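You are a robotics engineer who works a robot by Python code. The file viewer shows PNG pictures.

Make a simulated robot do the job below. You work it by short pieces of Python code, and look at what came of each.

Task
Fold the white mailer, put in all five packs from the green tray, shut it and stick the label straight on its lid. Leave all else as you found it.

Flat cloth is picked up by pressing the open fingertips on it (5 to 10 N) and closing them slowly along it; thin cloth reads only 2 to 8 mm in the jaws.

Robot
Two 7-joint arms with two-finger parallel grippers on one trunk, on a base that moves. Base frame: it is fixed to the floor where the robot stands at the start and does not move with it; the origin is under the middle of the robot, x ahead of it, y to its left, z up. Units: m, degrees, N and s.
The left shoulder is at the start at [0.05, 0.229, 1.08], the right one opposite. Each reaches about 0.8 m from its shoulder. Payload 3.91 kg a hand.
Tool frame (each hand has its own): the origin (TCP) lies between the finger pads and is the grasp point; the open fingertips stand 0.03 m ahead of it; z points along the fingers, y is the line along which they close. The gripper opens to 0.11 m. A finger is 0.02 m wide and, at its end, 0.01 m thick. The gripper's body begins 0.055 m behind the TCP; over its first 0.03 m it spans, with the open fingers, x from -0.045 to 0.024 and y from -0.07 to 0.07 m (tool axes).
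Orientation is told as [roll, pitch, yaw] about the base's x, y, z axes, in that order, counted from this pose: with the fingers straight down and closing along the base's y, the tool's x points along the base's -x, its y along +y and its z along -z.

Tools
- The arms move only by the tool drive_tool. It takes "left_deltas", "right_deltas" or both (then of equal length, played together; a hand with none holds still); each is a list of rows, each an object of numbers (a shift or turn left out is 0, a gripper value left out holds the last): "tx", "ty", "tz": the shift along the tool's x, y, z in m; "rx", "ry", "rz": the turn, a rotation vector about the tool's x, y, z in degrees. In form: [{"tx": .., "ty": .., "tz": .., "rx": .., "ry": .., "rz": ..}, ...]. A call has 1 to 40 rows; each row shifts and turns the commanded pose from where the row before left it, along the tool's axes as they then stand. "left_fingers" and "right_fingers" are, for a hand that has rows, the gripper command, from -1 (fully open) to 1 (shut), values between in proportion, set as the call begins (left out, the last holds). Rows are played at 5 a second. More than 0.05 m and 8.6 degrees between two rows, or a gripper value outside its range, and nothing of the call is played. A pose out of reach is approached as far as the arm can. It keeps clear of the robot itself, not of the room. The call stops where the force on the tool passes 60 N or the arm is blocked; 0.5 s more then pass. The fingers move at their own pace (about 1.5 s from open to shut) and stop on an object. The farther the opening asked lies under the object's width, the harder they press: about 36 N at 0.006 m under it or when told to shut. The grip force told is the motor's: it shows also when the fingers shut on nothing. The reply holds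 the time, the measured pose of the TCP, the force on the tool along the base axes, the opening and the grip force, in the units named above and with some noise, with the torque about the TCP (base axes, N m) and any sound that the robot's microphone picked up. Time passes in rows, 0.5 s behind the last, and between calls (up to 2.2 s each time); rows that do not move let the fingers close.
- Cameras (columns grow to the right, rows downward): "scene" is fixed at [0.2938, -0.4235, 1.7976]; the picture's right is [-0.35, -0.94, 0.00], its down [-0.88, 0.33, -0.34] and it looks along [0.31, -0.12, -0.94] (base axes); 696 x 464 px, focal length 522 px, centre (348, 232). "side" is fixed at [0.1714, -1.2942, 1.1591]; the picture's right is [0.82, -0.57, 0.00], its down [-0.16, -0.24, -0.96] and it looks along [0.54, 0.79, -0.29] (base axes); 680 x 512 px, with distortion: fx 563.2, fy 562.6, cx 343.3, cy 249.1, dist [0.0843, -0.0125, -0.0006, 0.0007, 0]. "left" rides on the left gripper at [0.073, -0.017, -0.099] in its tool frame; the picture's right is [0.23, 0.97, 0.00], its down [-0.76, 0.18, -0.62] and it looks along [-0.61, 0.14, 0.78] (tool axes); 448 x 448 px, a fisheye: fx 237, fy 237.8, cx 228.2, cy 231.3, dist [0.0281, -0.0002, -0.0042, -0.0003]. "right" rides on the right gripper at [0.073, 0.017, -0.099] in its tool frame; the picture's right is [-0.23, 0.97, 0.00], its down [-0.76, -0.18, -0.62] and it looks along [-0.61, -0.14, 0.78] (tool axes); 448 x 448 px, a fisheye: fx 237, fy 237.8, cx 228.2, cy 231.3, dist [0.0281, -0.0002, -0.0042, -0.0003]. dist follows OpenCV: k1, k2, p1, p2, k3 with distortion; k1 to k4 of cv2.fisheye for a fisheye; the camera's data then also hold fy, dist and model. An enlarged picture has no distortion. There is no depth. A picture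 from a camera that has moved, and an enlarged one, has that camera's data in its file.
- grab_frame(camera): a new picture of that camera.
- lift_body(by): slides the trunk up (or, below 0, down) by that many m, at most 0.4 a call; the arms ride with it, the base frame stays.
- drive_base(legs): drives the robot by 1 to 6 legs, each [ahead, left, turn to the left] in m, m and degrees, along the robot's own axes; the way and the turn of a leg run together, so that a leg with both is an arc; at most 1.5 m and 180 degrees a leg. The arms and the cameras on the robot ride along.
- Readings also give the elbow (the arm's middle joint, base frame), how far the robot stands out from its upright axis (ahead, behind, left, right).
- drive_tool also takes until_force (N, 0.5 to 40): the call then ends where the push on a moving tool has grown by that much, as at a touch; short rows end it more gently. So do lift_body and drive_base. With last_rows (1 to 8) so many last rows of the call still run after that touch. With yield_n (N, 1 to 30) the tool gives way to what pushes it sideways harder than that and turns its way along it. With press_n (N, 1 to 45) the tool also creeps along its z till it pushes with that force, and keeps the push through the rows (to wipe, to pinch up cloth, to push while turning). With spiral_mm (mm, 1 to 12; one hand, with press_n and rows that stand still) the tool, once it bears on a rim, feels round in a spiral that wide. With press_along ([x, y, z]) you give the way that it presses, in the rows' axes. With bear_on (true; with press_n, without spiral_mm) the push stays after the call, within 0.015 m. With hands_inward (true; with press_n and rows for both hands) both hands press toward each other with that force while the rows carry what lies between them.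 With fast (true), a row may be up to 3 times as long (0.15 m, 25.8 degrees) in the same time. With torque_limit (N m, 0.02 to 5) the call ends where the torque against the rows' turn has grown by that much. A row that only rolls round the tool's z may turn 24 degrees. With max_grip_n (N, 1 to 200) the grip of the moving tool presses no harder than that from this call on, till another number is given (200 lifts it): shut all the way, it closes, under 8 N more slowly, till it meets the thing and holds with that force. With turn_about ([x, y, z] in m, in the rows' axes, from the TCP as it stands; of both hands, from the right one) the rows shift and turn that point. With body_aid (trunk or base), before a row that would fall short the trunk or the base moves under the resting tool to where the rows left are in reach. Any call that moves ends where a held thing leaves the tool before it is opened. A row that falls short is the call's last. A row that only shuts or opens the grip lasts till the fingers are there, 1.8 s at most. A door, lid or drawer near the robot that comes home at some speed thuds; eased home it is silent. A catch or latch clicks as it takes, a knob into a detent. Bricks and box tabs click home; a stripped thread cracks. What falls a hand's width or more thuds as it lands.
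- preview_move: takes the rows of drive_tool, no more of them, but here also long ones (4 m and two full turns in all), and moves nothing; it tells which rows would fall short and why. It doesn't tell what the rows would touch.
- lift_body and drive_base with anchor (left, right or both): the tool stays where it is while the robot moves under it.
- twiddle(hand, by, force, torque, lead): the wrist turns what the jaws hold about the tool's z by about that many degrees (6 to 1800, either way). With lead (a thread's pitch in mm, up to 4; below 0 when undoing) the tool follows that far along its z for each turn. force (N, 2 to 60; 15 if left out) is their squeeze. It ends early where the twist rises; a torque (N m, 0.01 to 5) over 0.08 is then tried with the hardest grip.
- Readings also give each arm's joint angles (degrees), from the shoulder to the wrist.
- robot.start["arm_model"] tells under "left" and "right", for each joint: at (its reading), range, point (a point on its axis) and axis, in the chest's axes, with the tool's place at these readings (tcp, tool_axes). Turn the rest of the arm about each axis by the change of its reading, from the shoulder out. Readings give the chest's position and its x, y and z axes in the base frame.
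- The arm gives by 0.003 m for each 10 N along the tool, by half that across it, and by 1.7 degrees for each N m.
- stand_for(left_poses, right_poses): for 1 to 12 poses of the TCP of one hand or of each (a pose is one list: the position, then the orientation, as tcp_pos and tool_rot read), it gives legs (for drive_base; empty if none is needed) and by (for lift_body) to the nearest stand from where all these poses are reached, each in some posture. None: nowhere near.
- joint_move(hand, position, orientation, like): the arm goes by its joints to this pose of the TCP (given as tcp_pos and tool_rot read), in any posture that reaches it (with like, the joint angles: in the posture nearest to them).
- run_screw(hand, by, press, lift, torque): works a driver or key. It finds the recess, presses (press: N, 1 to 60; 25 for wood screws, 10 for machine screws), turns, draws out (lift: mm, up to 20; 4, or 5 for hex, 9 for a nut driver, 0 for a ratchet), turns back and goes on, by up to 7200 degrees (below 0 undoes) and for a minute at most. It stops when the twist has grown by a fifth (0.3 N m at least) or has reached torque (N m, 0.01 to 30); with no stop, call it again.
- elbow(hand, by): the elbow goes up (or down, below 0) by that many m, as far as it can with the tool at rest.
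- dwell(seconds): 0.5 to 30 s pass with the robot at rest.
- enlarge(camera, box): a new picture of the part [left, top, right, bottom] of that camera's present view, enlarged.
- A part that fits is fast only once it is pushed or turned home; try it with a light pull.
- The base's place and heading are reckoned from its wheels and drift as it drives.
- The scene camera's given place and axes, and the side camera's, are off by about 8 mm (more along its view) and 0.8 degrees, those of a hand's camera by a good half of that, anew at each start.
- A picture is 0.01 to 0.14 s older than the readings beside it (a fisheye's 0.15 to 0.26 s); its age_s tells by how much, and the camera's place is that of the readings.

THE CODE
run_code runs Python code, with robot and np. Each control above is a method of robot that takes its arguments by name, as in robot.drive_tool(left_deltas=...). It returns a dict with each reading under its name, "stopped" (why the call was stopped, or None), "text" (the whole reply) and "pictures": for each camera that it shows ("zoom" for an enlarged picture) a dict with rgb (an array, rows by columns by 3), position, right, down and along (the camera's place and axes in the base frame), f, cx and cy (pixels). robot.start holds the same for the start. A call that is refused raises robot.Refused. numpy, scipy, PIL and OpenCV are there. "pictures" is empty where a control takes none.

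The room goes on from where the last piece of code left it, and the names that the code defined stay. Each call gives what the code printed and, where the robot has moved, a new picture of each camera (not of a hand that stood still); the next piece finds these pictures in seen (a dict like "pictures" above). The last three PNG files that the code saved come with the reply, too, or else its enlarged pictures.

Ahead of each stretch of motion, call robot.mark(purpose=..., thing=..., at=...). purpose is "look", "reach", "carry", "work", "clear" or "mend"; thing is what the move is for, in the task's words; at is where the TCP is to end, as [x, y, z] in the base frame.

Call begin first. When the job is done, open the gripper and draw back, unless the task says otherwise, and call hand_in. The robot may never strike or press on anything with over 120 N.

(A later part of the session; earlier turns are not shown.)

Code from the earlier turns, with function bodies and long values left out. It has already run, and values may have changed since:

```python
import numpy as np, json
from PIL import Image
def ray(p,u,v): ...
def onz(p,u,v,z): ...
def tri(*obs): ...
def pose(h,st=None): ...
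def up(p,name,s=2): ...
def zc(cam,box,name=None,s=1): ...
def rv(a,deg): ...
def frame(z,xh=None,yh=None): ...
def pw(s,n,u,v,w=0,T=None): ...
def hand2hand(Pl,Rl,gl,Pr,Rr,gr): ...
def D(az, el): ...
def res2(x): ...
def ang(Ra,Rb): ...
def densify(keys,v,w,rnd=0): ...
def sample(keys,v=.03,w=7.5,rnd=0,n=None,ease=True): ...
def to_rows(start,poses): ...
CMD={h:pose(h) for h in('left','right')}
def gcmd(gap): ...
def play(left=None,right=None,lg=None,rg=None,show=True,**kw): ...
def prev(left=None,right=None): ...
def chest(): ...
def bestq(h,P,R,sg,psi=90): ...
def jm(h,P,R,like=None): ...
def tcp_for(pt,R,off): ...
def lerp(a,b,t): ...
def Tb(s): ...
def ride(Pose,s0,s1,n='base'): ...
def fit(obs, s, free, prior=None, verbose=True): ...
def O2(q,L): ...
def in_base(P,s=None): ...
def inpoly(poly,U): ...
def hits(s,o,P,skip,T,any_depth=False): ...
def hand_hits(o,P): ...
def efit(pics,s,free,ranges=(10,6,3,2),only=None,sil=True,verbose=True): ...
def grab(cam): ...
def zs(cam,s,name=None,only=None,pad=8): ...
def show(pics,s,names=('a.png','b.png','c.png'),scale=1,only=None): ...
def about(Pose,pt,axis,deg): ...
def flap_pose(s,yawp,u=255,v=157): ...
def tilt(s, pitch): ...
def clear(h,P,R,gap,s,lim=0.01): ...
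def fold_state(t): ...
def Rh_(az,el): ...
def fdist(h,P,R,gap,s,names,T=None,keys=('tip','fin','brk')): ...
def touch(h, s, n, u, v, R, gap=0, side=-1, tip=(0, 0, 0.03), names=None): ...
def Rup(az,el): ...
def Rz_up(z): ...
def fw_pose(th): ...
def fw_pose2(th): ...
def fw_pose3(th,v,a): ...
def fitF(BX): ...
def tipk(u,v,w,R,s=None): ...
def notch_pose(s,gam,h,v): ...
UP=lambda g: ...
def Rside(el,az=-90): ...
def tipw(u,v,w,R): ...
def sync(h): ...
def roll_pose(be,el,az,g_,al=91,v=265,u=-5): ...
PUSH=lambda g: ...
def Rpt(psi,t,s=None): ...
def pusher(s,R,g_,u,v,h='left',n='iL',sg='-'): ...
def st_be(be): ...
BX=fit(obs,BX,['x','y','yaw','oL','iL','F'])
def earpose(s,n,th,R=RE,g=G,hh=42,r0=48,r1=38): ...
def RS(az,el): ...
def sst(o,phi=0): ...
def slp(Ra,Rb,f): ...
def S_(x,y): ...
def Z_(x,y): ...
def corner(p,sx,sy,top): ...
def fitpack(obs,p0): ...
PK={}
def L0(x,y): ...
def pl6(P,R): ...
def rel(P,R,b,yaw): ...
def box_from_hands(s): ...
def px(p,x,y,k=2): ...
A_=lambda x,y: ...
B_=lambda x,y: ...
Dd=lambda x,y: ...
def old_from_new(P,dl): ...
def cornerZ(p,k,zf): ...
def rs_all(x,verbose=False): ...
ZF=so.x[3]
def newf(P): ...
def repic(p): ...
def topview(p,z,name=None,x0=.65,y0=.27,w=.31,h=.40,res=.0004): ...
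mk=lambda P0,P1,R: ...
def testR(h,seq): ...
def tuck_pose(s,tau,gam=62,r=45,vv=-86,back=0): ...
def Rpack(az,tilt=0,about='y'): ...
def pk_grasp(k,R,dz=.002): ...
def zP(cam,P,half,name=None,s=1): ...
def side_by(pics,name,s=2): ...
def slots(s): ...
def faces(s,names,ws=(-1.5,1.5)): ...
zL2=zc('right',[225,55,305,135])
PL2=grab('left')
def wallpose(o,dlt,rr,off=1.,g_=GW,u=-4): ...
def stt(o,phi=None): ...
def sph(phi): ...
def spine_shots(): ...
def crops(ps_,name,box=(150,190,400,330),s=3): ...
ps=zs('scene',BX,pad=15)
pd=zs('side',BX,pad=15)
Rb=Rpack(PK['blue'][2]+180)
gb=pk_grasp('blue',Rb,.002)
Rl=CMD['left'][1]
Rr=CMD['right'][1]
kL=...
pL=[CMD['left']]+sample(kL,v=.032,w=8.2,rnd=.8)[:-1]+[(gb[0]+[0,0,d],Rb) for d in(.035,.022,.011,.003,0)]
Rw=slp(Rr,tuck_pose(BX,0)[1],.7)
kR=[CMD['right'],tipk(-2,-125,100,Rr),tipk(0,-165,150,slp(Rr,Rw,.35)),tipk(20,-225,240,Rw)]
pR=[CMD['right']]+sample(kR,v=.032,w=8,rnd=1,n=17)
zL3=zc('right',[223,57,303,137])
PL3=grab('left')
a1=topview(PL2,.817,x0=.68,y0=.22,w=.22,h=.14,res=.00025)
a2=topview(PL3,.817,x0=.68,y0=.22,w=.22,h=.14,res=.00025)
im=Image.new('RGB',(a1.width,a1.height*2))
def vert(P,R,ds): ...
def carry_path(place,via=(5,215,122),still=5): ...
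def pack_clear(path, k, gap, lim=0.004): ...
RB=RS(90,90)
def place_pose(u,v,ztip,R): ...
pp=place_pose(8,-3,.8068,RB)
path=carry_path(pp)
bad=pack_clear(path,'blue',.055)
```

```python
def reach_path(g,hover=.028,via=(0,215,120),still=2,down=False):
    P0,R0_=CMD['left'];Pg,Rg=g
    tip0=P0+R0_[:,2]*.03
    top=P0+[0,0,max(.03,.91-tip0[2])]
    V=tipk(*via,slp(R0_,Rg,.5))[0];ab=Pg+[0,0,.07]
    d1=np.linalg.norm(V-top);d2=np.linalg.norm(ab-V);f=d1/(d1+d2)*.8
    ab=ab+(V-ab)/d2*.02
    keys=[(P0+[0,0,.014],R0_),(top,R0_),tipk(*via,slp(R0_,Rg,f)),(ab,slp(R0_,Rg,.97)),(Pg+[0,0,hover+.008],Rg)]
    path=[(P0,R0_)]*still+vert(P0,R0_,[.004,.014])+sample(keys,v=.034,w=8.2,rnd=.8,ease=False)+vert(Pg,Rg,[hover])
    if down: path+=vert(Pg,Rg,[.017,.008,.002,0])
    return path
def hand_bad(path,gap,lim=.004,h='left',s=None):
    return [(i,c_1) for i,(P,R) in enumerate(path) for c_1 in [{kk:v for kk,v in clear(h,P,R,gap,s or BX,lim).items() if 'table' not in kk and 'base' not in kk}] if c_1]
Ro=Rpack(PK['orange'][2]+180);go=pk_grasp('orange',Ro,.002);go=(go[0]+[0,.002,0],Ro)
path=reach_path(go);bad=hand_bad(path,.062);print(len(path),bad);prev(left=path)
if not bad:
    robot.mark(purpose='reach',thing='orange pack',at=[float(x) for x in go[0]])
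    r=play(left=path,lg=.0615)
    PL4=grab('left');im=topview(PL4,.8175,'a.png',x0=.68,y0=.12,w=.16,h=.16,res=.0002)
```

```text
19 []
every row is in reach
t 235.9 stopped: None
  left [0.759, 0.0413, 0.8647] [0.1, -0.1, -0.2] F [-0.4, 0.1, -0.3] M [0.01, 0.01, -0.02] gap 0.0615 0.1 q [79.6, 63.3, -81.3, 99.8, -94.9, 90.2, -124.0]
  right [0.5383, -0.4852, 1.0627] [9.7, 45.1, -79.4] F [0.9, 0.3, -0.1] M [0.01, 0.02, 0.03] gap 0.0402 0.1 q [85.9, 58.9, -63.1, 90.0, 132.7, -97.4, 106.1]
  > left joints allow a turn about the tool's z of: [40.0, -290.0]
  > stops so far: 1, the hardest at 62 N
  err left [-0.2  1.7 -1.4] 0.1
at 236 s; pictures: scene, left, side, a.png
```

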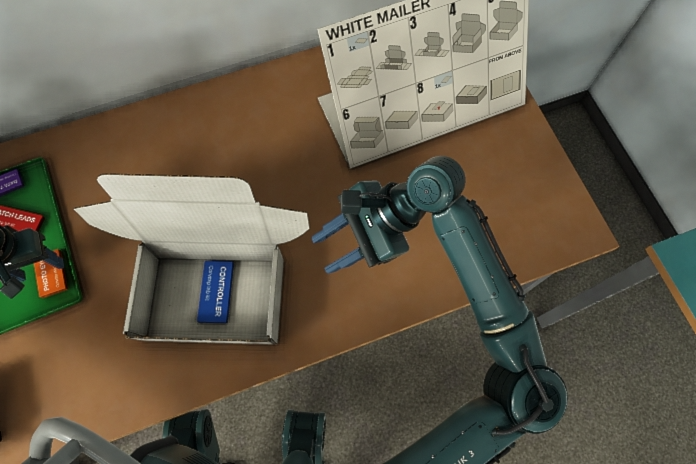

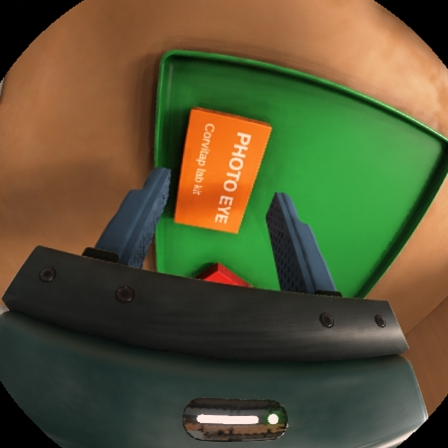

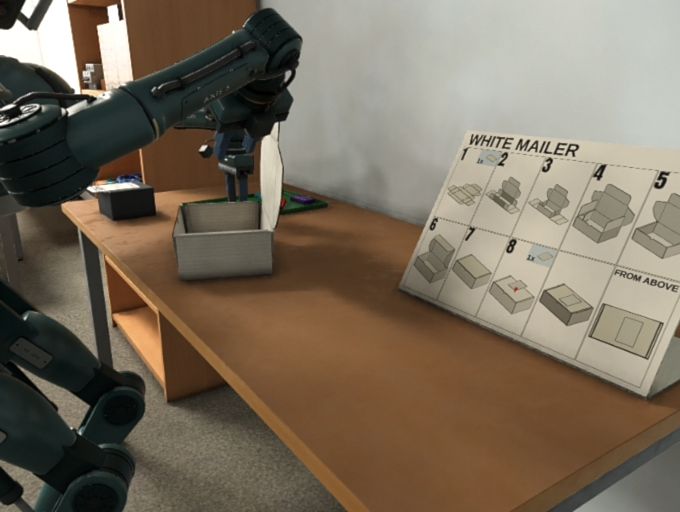

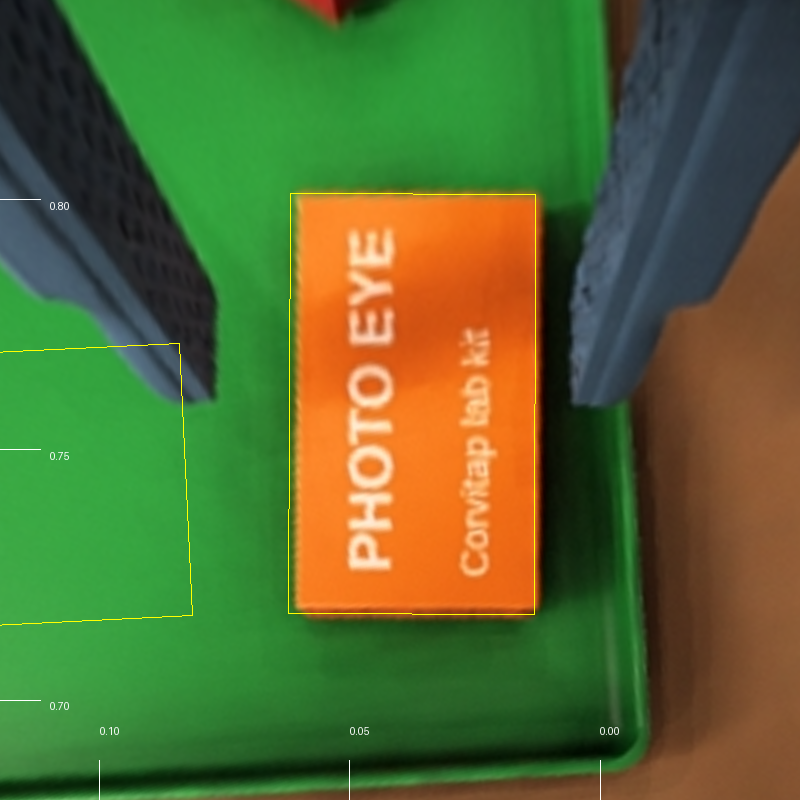

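```python
go=(go[0]+[0,.0005,0],Ro)
r=play(left=vert(*go,[.022,.012,.004,0]))
ok=np.linalg.norm(r['left_contact_force'])<3
pp=place_pose(8,67,.8066,RB)
path=carry_path(pp);bad=pack_clear(path,'orange',.05);print(len(path),bad,ok)
if ok and not bad:
    robot.mark(purpose='carry',thing='orange pack',at=[float(x) for x in pp[0]])
    r=play(left=path,lg=0,max_grip_n=20)
```

```text
t 237.1 stopped: None
  left [0.7589, 0.0385, 0.8363] [0.1, -0.1, -0.2] F [0.0, 0.0, -0.3] M [0.05, 0.03, -0.03] gap 0.0612 0.1 q [76.7, 62.6, -82.4, 98.9, -96.9, 86.8, -124.0]
  right [0.5384, -0.4851, 1.0626] [9.7, 45.1, -79.4] F [-0.3, 0.7, -1.2] M [0.0, 0.01, 0.02] gap 0.0402 0.0 q [85.9, 58.9, -63.1, 90.0, 132.7, -97.4, 106.1]
  > left joints allow a turn about the tool's z of: [40.0, -290.0]
  > stops so far: 1, the hardest at 62 N
  err left [-0.3 -1.6 -1.8] 0.1
24 [] True
t 242.8 stopped: None
  left [0.6347, -0.1919, 0.8357] [0.2, 0.2, -21.4] F [0.1, -0.5, -0.4] M [0.0, 0.03, 0.01] gap 0.0489 16.7 q [81.5, 28.7, -89.0, 104.1, -98.0, 89.1, -105.9]
  right [0.5384, -0.4852, 1.0626] [9.6, 45.2, -79.5] F [0.1, -1.0, -1.0] M [-0.02, 0.02, 0.04] gap 0.0402 0.0 q [86.4, 58.7, -63.0, 89.7, 132.9, -97.8, 106.5]
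  > left joints allow a turn about the tool's z of: [60.0, -280.0]
  > stops so far: 1, the hardest at 62 N
  err left [ 0.9 -1.9 -0.9] 0.4
at 243 s; pictures: scene, left, side
```

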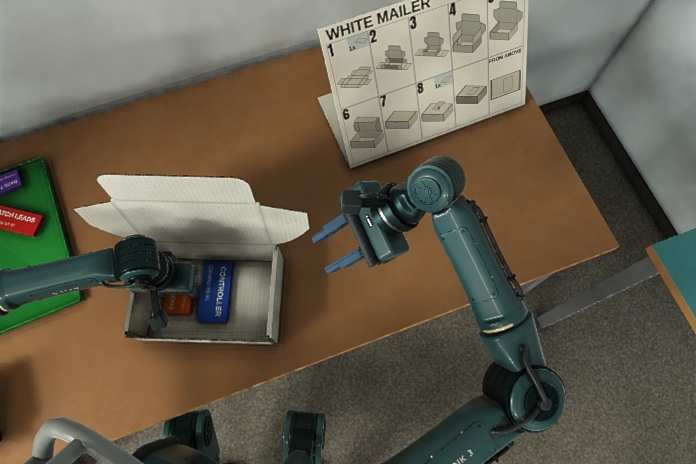

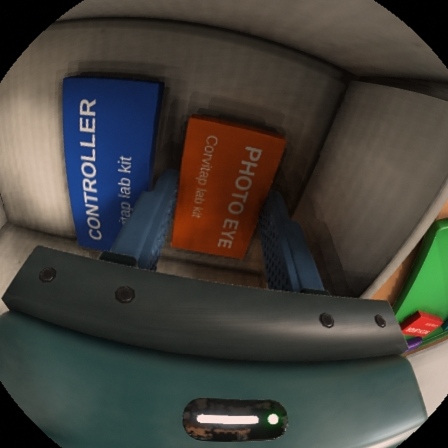

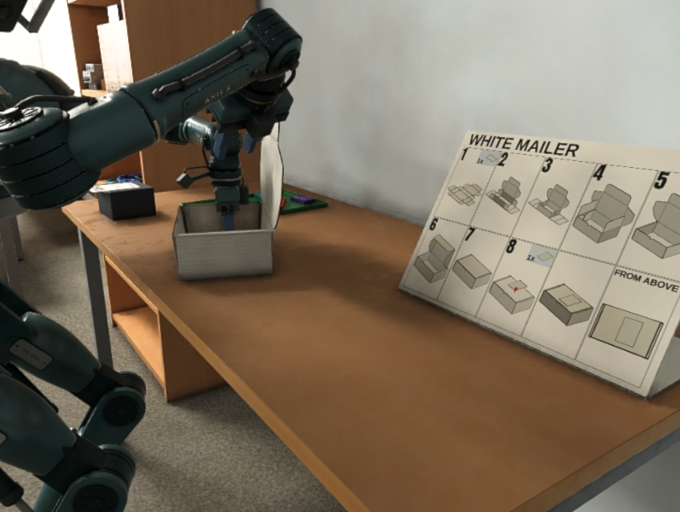

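```python
Rr_=Rpack(PK['red'][2]+180);gr=pk_grasp('red',Rr_,.0015)
path=reach_path(gr,down=True);bad=hand_bad(path,.058);print(len(path),bad);prev(left=path)
if not bad:
    robot.mark(purpose='reach',thing='red pack',at=[float(x) for x in gr[0]])
    r=play(left=path,lg=.058);print(r['left_elbow'])
    PL5=grab('left');im=topview(PL5,.8175,'a.png',x0=.82,y0=.26,w=.26,h=.22,res=.0003)
```

```text
25 []
every row is in reach
t 248.5 stopped: None
  left [0.896, 0.0872, 0.8375] [-0.1, -0.2, 56.4] F [1.1, -0.4, 0.2] M [0.03, 0.0, -0.02] gap 0.0584 0.0 q [81.2, 47.6, -82.7, 55.0, -95.5, 87.0, -96.3]
  right [0.5384, -0.4852, 1.0626] [9.7, 45.1, -79.4] F [0.2, 0.0, -0.3] M [0.03, 0.02, 0.0] gap 0.0402 0.1 q [86.5, 58.6, -62.9, 89.7, 133.0, -97.9, 106.6]
  > left joints allow a turn about the tool's z of: [70.0, -270.0]
  > stops so far: 1, the hardest at 62 N
  err left [-0.  -0.2 -0.1] 0.3
[0.619, 0.2067, 1.0469]
at 249 s; pictures: scene, left, side, a.png
```

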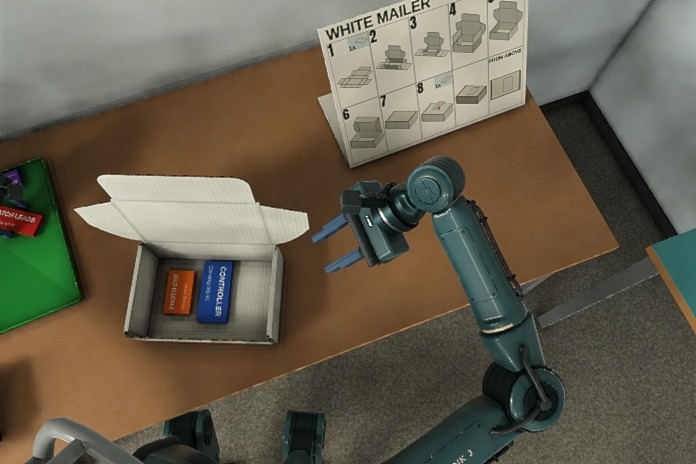

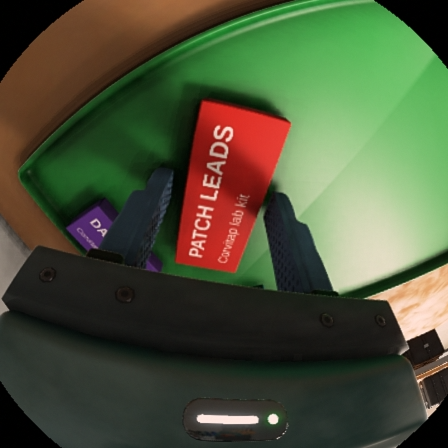

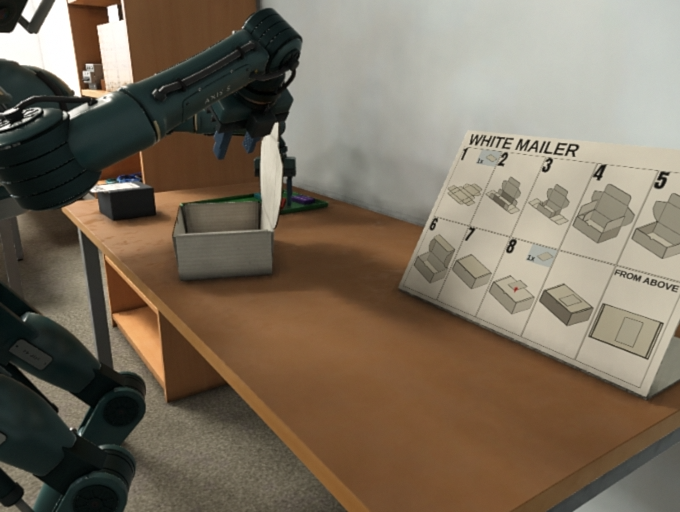

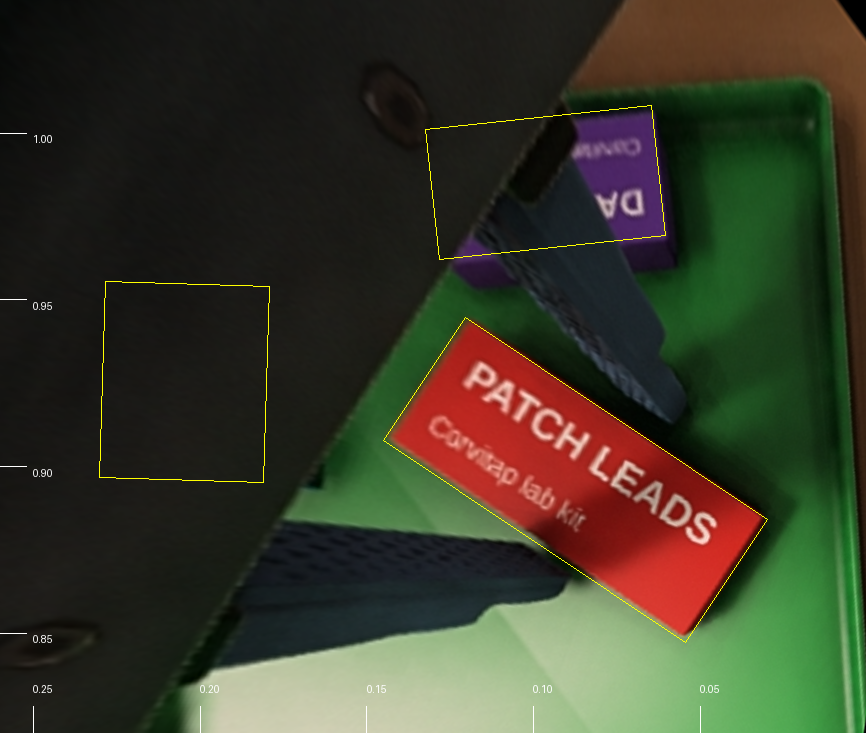

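```python
pp=place_pose(8,-71.5,.8066,RB)
path=carry_path(pp);bad=pack_clear(path,'red',.045,lim=.003);print(len(path),bad,min(hand2hand(P,R,.045,*pose('right'),.04)[0] for P,R in path[-10:]));prev(left=path)
if not bad:
    robot.mark(purpose='carry',thing='red pack',at=[float(x) for x in pp[0]])
    r=play(left=path,lg=0,max_grip_n=20)
```

```text
32 [] 86
every row is in reach
t 256.2 stopped: None
  left [0.5832, -0.3193, 0.8363] [-0.2, -0.1, -21.5] F [0.7, -0.9, -0.7] M [-0.03, 0.0, 0.02] gap 0.0439 21.3 q [82.5, 4.4, -90.7, 86.3, -97.4, 88.1, -99.3]
  right [0.5386, -0.4851, 1.0628] [9.7, 45.1, -79.5] F [-0.4, -0.4, 0.5] M [0.01, -0.02, 0.01] gap 0.0402 0.1 q [86.2, 58.7, -63.0, 89.8, 132.8, -97.6, 106.4]
  > left joints allow a turn about the tool's z of: [70.0, -280.0]
  > stops so far: 1, the hardest at 62 N
  err left [ 0.7 -0.6 -0.3] 0.3
at 256 s; pictures: scene, left, side
```

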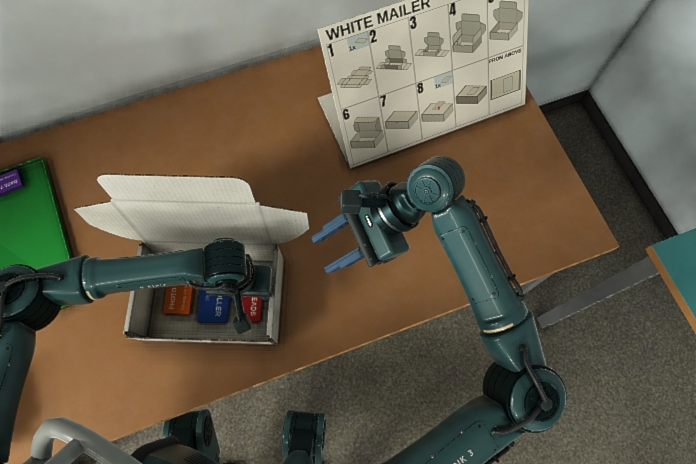

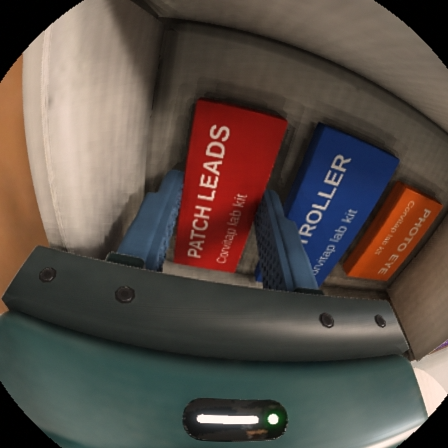

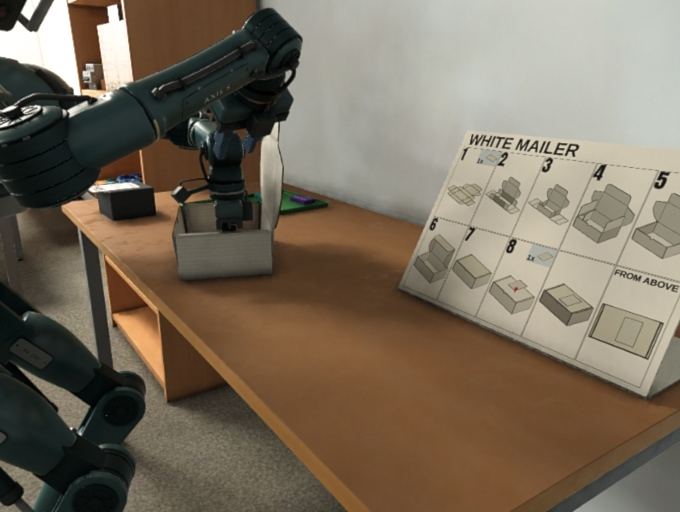

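```python
PL6=grab('left');PL6z=zc('left',[230,100,448,318])
az=PK['teal'][2]+90
Rt_=frame(D(az,80),xh=D(az+180,0));gt=pk_grasp('teal',Rt_,.003)
path=reach_path(gt,via=(0,225,122));bad=hand_bad(path,.054,.003);print(len(path),bad);prev(left=path+vert(*gt,[.015,0]))
if not bad:
    robot.mark(purpose='reach',thing='teal pack',at=[float(x) for x in gt[0]])
    r=play(left=path,lg=.054);print(r['left_elbow'])
    PL7=grab('left');im=topview(PL7,.8175,'a.png',x0=.85,y0=.27,w=.24,h=.19,res=.0003)
    zbx=zP('scene',pw(BX,'base',5,0,10),62,'b.png',2);up(PL6z,'c.png',2)
```

```text
28 []
every row is in reach
t 262.5 stopped: None
  left [0.9254, 0.1997, 0.8684] [-0.1, -10.1, 88.4] F [0.6, -0.3, 0.6] M [0.03, -0.03, 0.0] gap 0.0543 0.1 q [84.9, 45.9, -83.5, 35.7, -104.4, 90.2, -81.6]
  right [0.5386, -0.4851, 1.0628] [9.7, 45.1, -79.4] F [-0.4, -0.8, 0.3] M [-0.03, 0.01, 0.0] gap 0.0402 0.1 q [85.9, 58.8, -63.1, 90.0, 132.7, -97.4, 106.2]
  > left joints allow a turn about the tool's z of: [90.0, -250.0]
  > stops so far: 1, the hardest at 62 N
  err left [0.  0.1 1.7] 0.2
[0.6266, 0.1964, 1.0614]
at 263 s; pictures: scene, left, side, a.png, b.png, c.png
```

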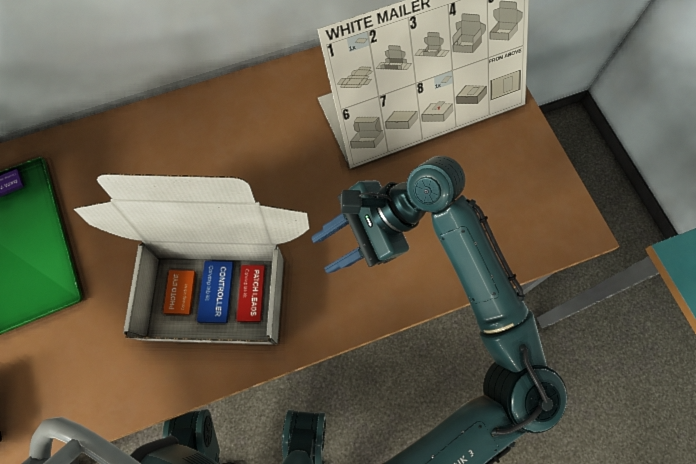

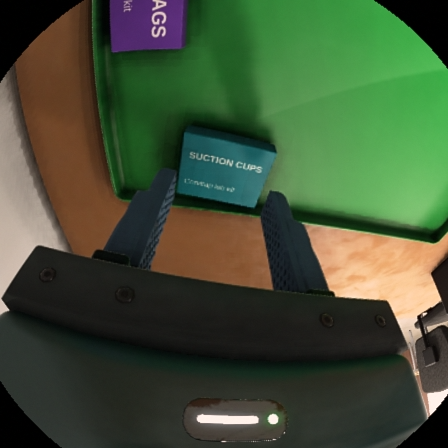

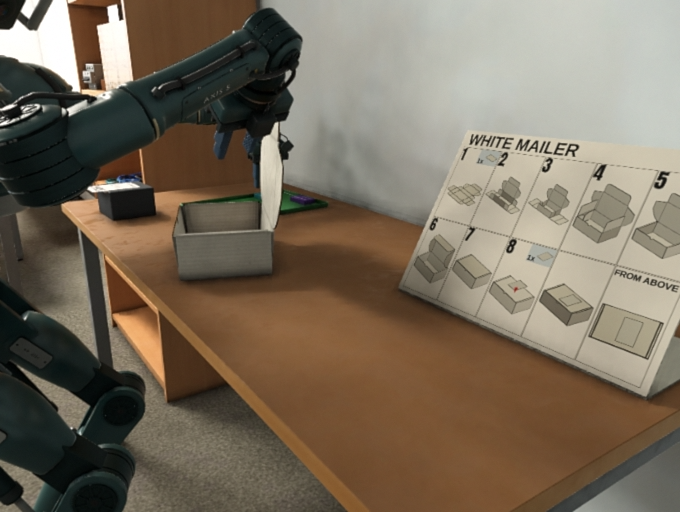

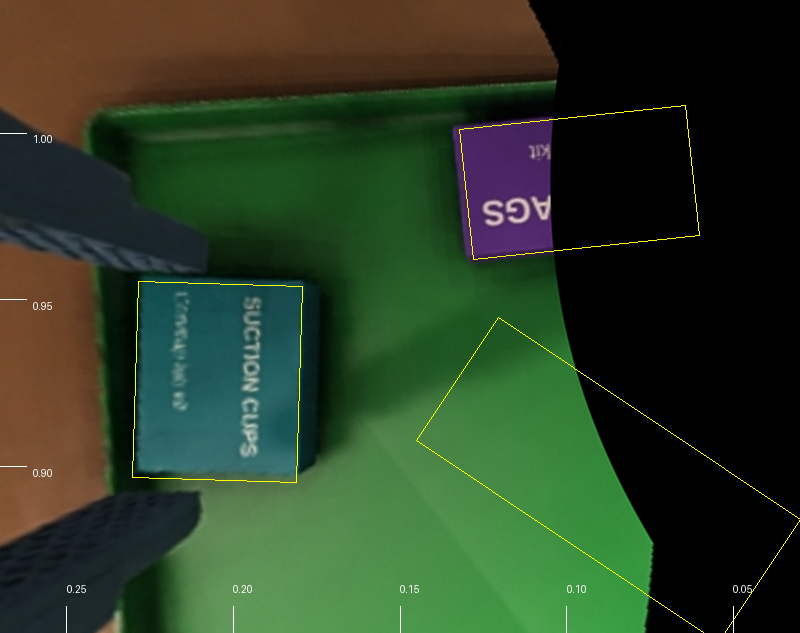

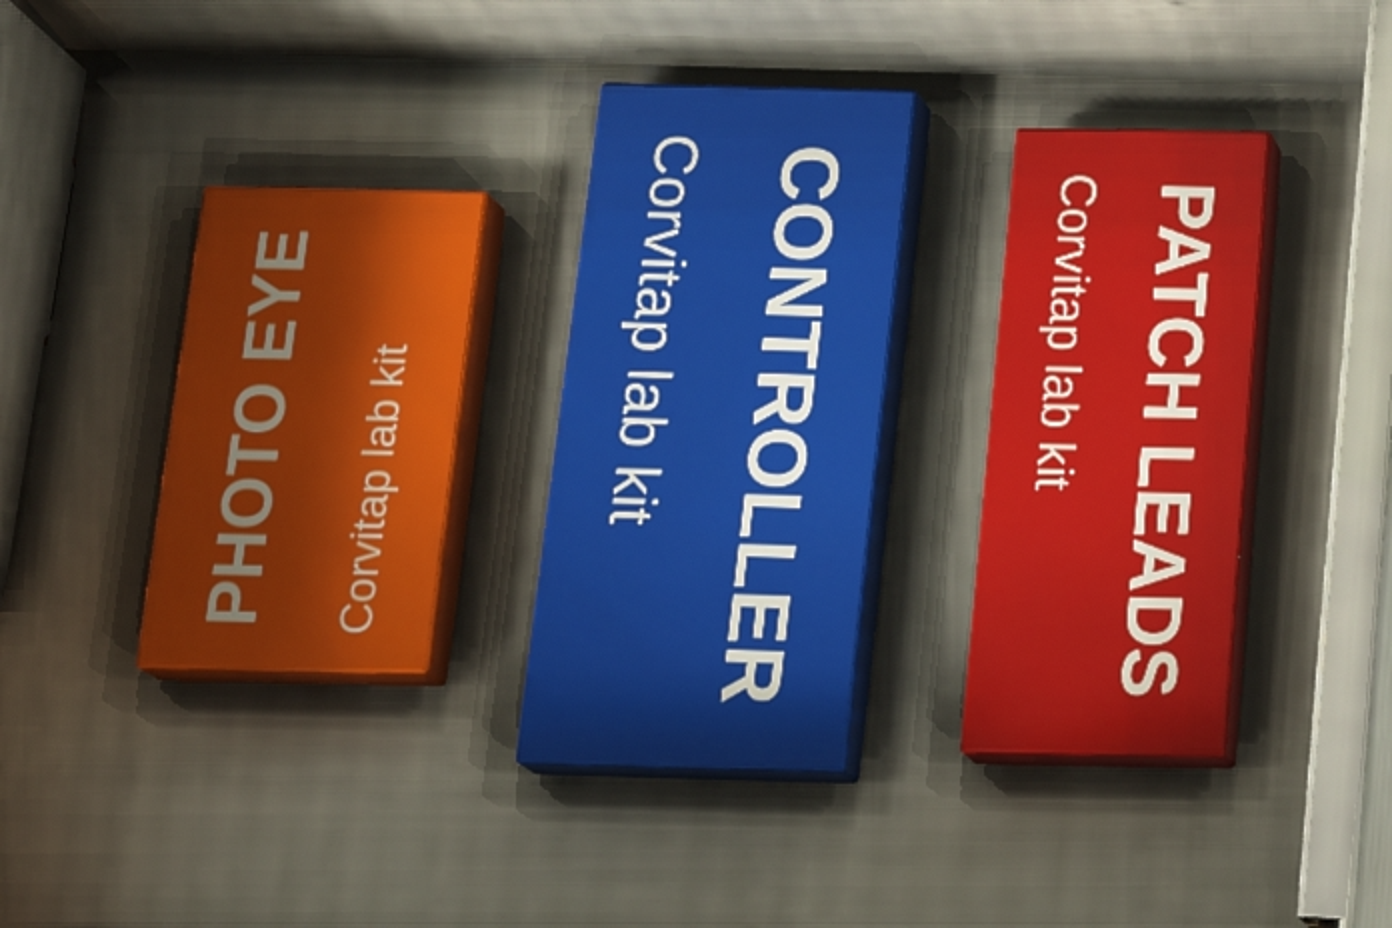

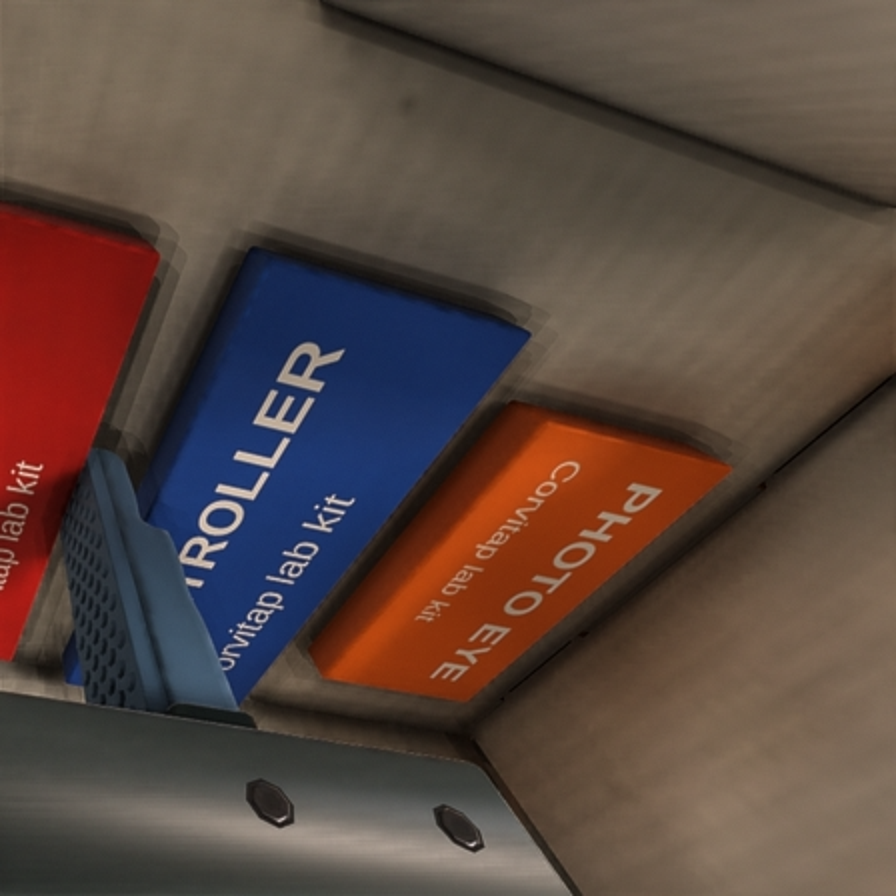

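```python
for a,b in[((430,671),(548,420)),((139,666),(731,468)),((486,192),(326,678)),((205,187),(467,701)),((517,762),(530,335))]:
    X,e=tri(px(zbx,*a),px(PL6z,*b));print(in_base(X),round(X[2],4),np.round(e,4))
for b,t in[((512,402),(548,420)),((311,651),(326,678))]:
    Pb=onz(*px(PL6z,*b),.8034);o,d=ray(*px(PL6z,*t));k=((Pb-o)[:2]@d[:2])/(d[:2]@d[:2]);print('thick',(o+d*k)[2]-.8034)
```

```text
[-30.8  41.   11.5] 0.8134 [0. 0.]
[-31.   90.5  11.2] 0.8131 [0.0003 0.0003]
[53.  41.6 12.9] 0.8148 [0.0004 0.0004]
[53.  90.9 12. ] 0.8139 [0.0006 0.0006]
[-45.1  24.9   9.9] 0.8118 [0.0004 0.0004]
thick 0.010371706757326127
thick 0.010749951976004257
at 263 s; pictures: none, as the robot has not moved
```

```python
PK['teal'][:2]+=[.0012,-.0005];PK['purple'][:2]+=[.0003,.0007]
gt=pk_grasp('teal',Rt_,.0025)
r=play(left=vert(*gt,[.027,.024,.018,.010,.003,0]),lg=.072)
ok=np.linalg.norm(r['left_contact_force'])<3
dzt=pose('left')[0][2]-gt[0][2]
Rp=rv([0,0,1],BX['yaw']-PK['teal'][2])@Rt_
pp=place_pose(11,66,.8138+.0025+.0005+dzt/2,Rp)
path=carry_path(pp,via=(0,225,125));bad=pack_clear(path,'teal',.06);print(len(path),bad,ok)
if ok and not bad:
    robot.mark(purpose='carry',thing='teal pack',at=[float(x) for x in pp[0]])
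    r=play(left=path,lg=0,max_grip_n=20)
```

```text
t 264.1 stopped: None
  left [0.9262, 0.1976, 0.8365] [-0.1, -10.1, 88.4] F [-0.6, 0.0, 0.0] M [0.0, -0.01, -0.01] gap 0.0721 0.0 q [81.7, 44.6, -83.4, 33.7, -104.0, 86.8, -81.8]
  right [0.5387, -0.4851, 1.0628] [9.7, 45.2, -79.4] F [0.4, 0.3, -0.6] M [0.03, -0.05, 0.01] gap 0.0402 0.1 q [85.9, 58.8, -63.1, 90.0, 132.7, -97.4, 106.2]
  > left joints allow a turn about the tool's z of: [90.0, -250.0]
  > stops so far: 1, the hardest at 62 N
  err left [-0.4 -1.5 -1.7] 0.2
31 [] True
t 271.1 stopped: None
  left [0.636, -0.1994, 0.849] [-0.1, -10.0, 68.6] F [-1.4, 0.0, 6.5] M [0.12, 0.01, 0.01] gap 0.0581 20.4 q [90.5, 21.1, -98.8, 99.6, -93.3, 91.2, -12.5]
  right [0.5381, -0.485, 1.0632] [9.7, 45.1, -79.4] F [0.0, 0.2, -0.9] M [-0.02, 0.01, 0.03] gap 0.0402 0.0 q [86.0, 58.8, -63.1, 89.9, 132.7, -97.4, 106.2]
  > left joints allow a turn about the tool's z of: [160.0, -180.0]
  > stops so far: 1, the hardest at 62 N
  err left [ 1.7 -2.5  3.5] 0.3
at 271 s; pictures: scene, left, side
```

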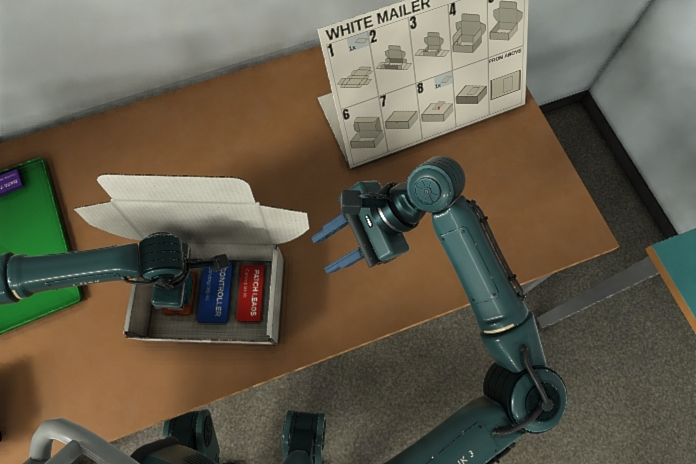

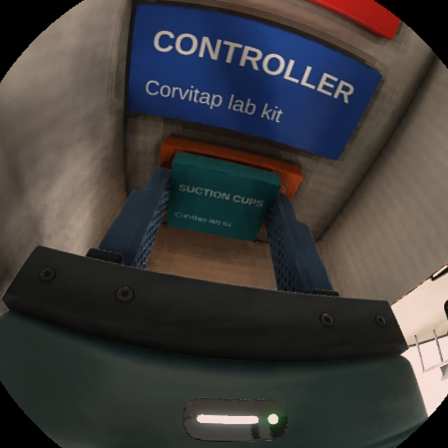

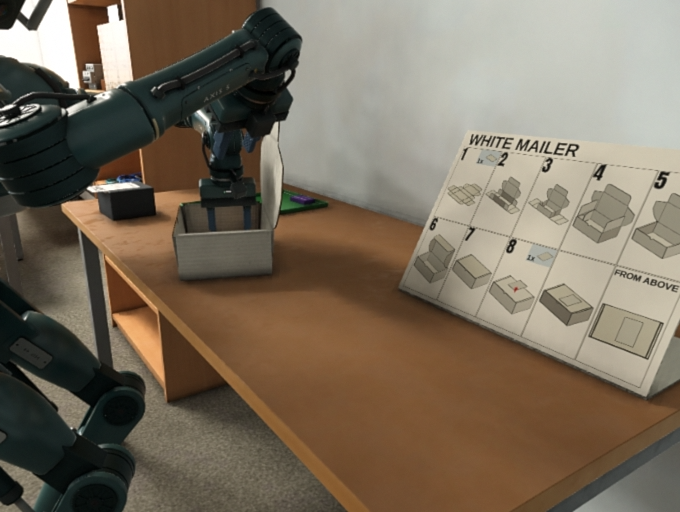

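```python
az=PK['purple'][2]-90
Ru=frame(D(az,70),xh=D(az+180,0));gu=pk_grasp('purple',Ru,.0035)
c0_=CMD['left'];CMD['left']=(c0_[0]+[0,0,.0035],c0_[1])
path=reach_path(gu,via=(0,225,125),down=True);CMD['left']=c0_
bad=hand_bad(path,.081,.003);print(len(path),bad);prev(left=path)
if not bad:
    robot.mark(purpose='reach',thing='purple pack',at=[float(x) for x in gu[0]])
    r=play(left=path,lg=.081);print(r['left_elbow'])
    PL8=grab('left');im=topview(PL8,.8175,'a.png',x0=.9,y0=.18,w=.18,h=.14,res=.00025)
    zbx=zP('scene',pw(BX,'base',5,0,10),62,'b.png')
```

```text
27 []
every row is in reach
t 276.9 stopped: None
  left [0.9747, 0.0964, 0.8381] [-0.2, -20.2, 6.4] F [-1.1, 0.1, 0.1] M [0.02, 0.02, -0.01] gap 0.0814 0.1 q [85.8, 44.3, -95.5, 47.5, -97.2, 64.3, -147.1]
  right [0.5386, -0.485, 1.0628] [9.7, 45.1, -79.4] F [0.3, -0.1, -0.5] M [-0.01, -0.02, 0.02] gap 0.0402 0.1 q [86.9, 58.7, -63.7, 89.7, 133.2, -97.6, 106.3]
  > left joints allow a turn about the tool's z of: [20.0, -320.0]
  > stops so far: 1, the hardest at 62 N
  err left [-0.6  0.5  0.3] 0.3
[0.6287, 0.1891, 1.0576]
at 277 s; pictures: scene, left, side, a.png, b.png
```

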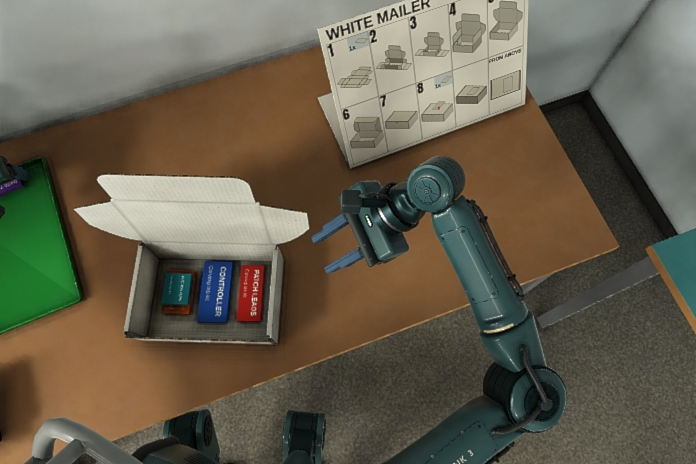

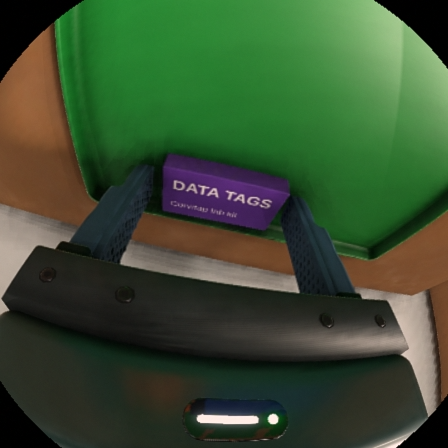

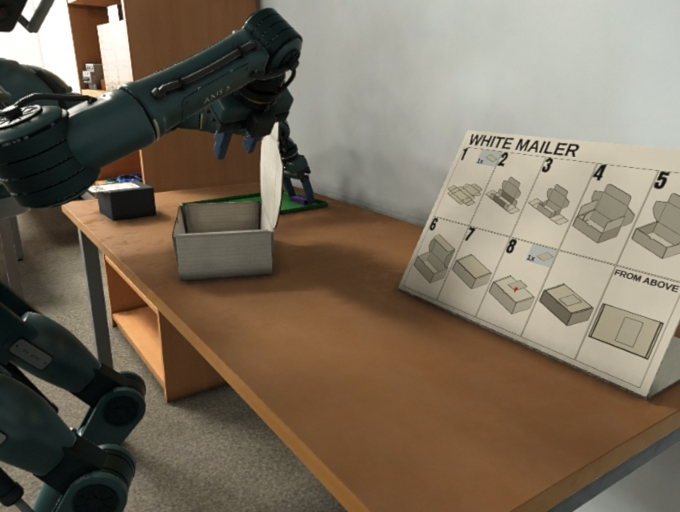

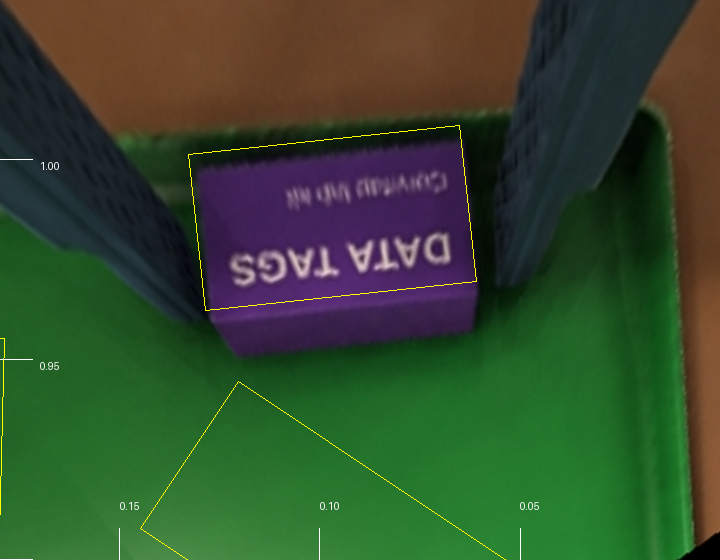

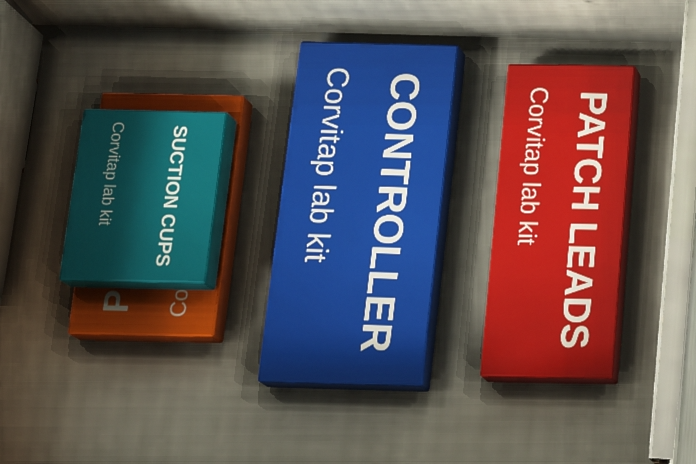

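```python
Rp=rv([0,0,1],BX['yaw']-az)@Ru
pp=place_pose(20,-11,.8203,Rp)
c0_=CMD['left'];CMD['left']=(c0_[0]-[0,0,.0015],c0_[1])
path=carry_path(pp,via=(10,228,128));bad=pack_clear(path,'purple',.068);CMD['left']=c0_
print(len(path),bad);prev(left=path)
if not bad:
    robot.mark(purpose='carry',thing='purple pack',at=[float(x) for x in pp[0]])
    r=play(left=path,lg=0,max_grip_n=20)
```

```text
32 []
every row is in reach
t 283.6 stopped: None
  left [0.607, -0.2637, 0.8469] [-0.2, -20.2, -21.3] F [0.2, 1.2, 1.1] M [-0.01, 0.04, 0.02] gap 0.0681 19.7 q [92.3, 15.9, -102.0, 109.3, -112.3, 80.0, -83.9]
  right [0.5385, -0.4849, 1.0629] [9.7, 45.1, -79.4] F [0.1, -0.2, 0.5] M [0.01, -0.01, -0.01] gap 0.0402 0.1 q [85.9, 58.6, -62.4, 89.8, 132.7, -97.9, 106.6]
  > left joints allow a turn about the tool's z of: [90.0, -280.0]
  > stops so far: 1, the hardest at 62 N
  err left [ 0.4 -0.6 -1.6] 0.5
at 284 s; pictures: scene, left, side
```

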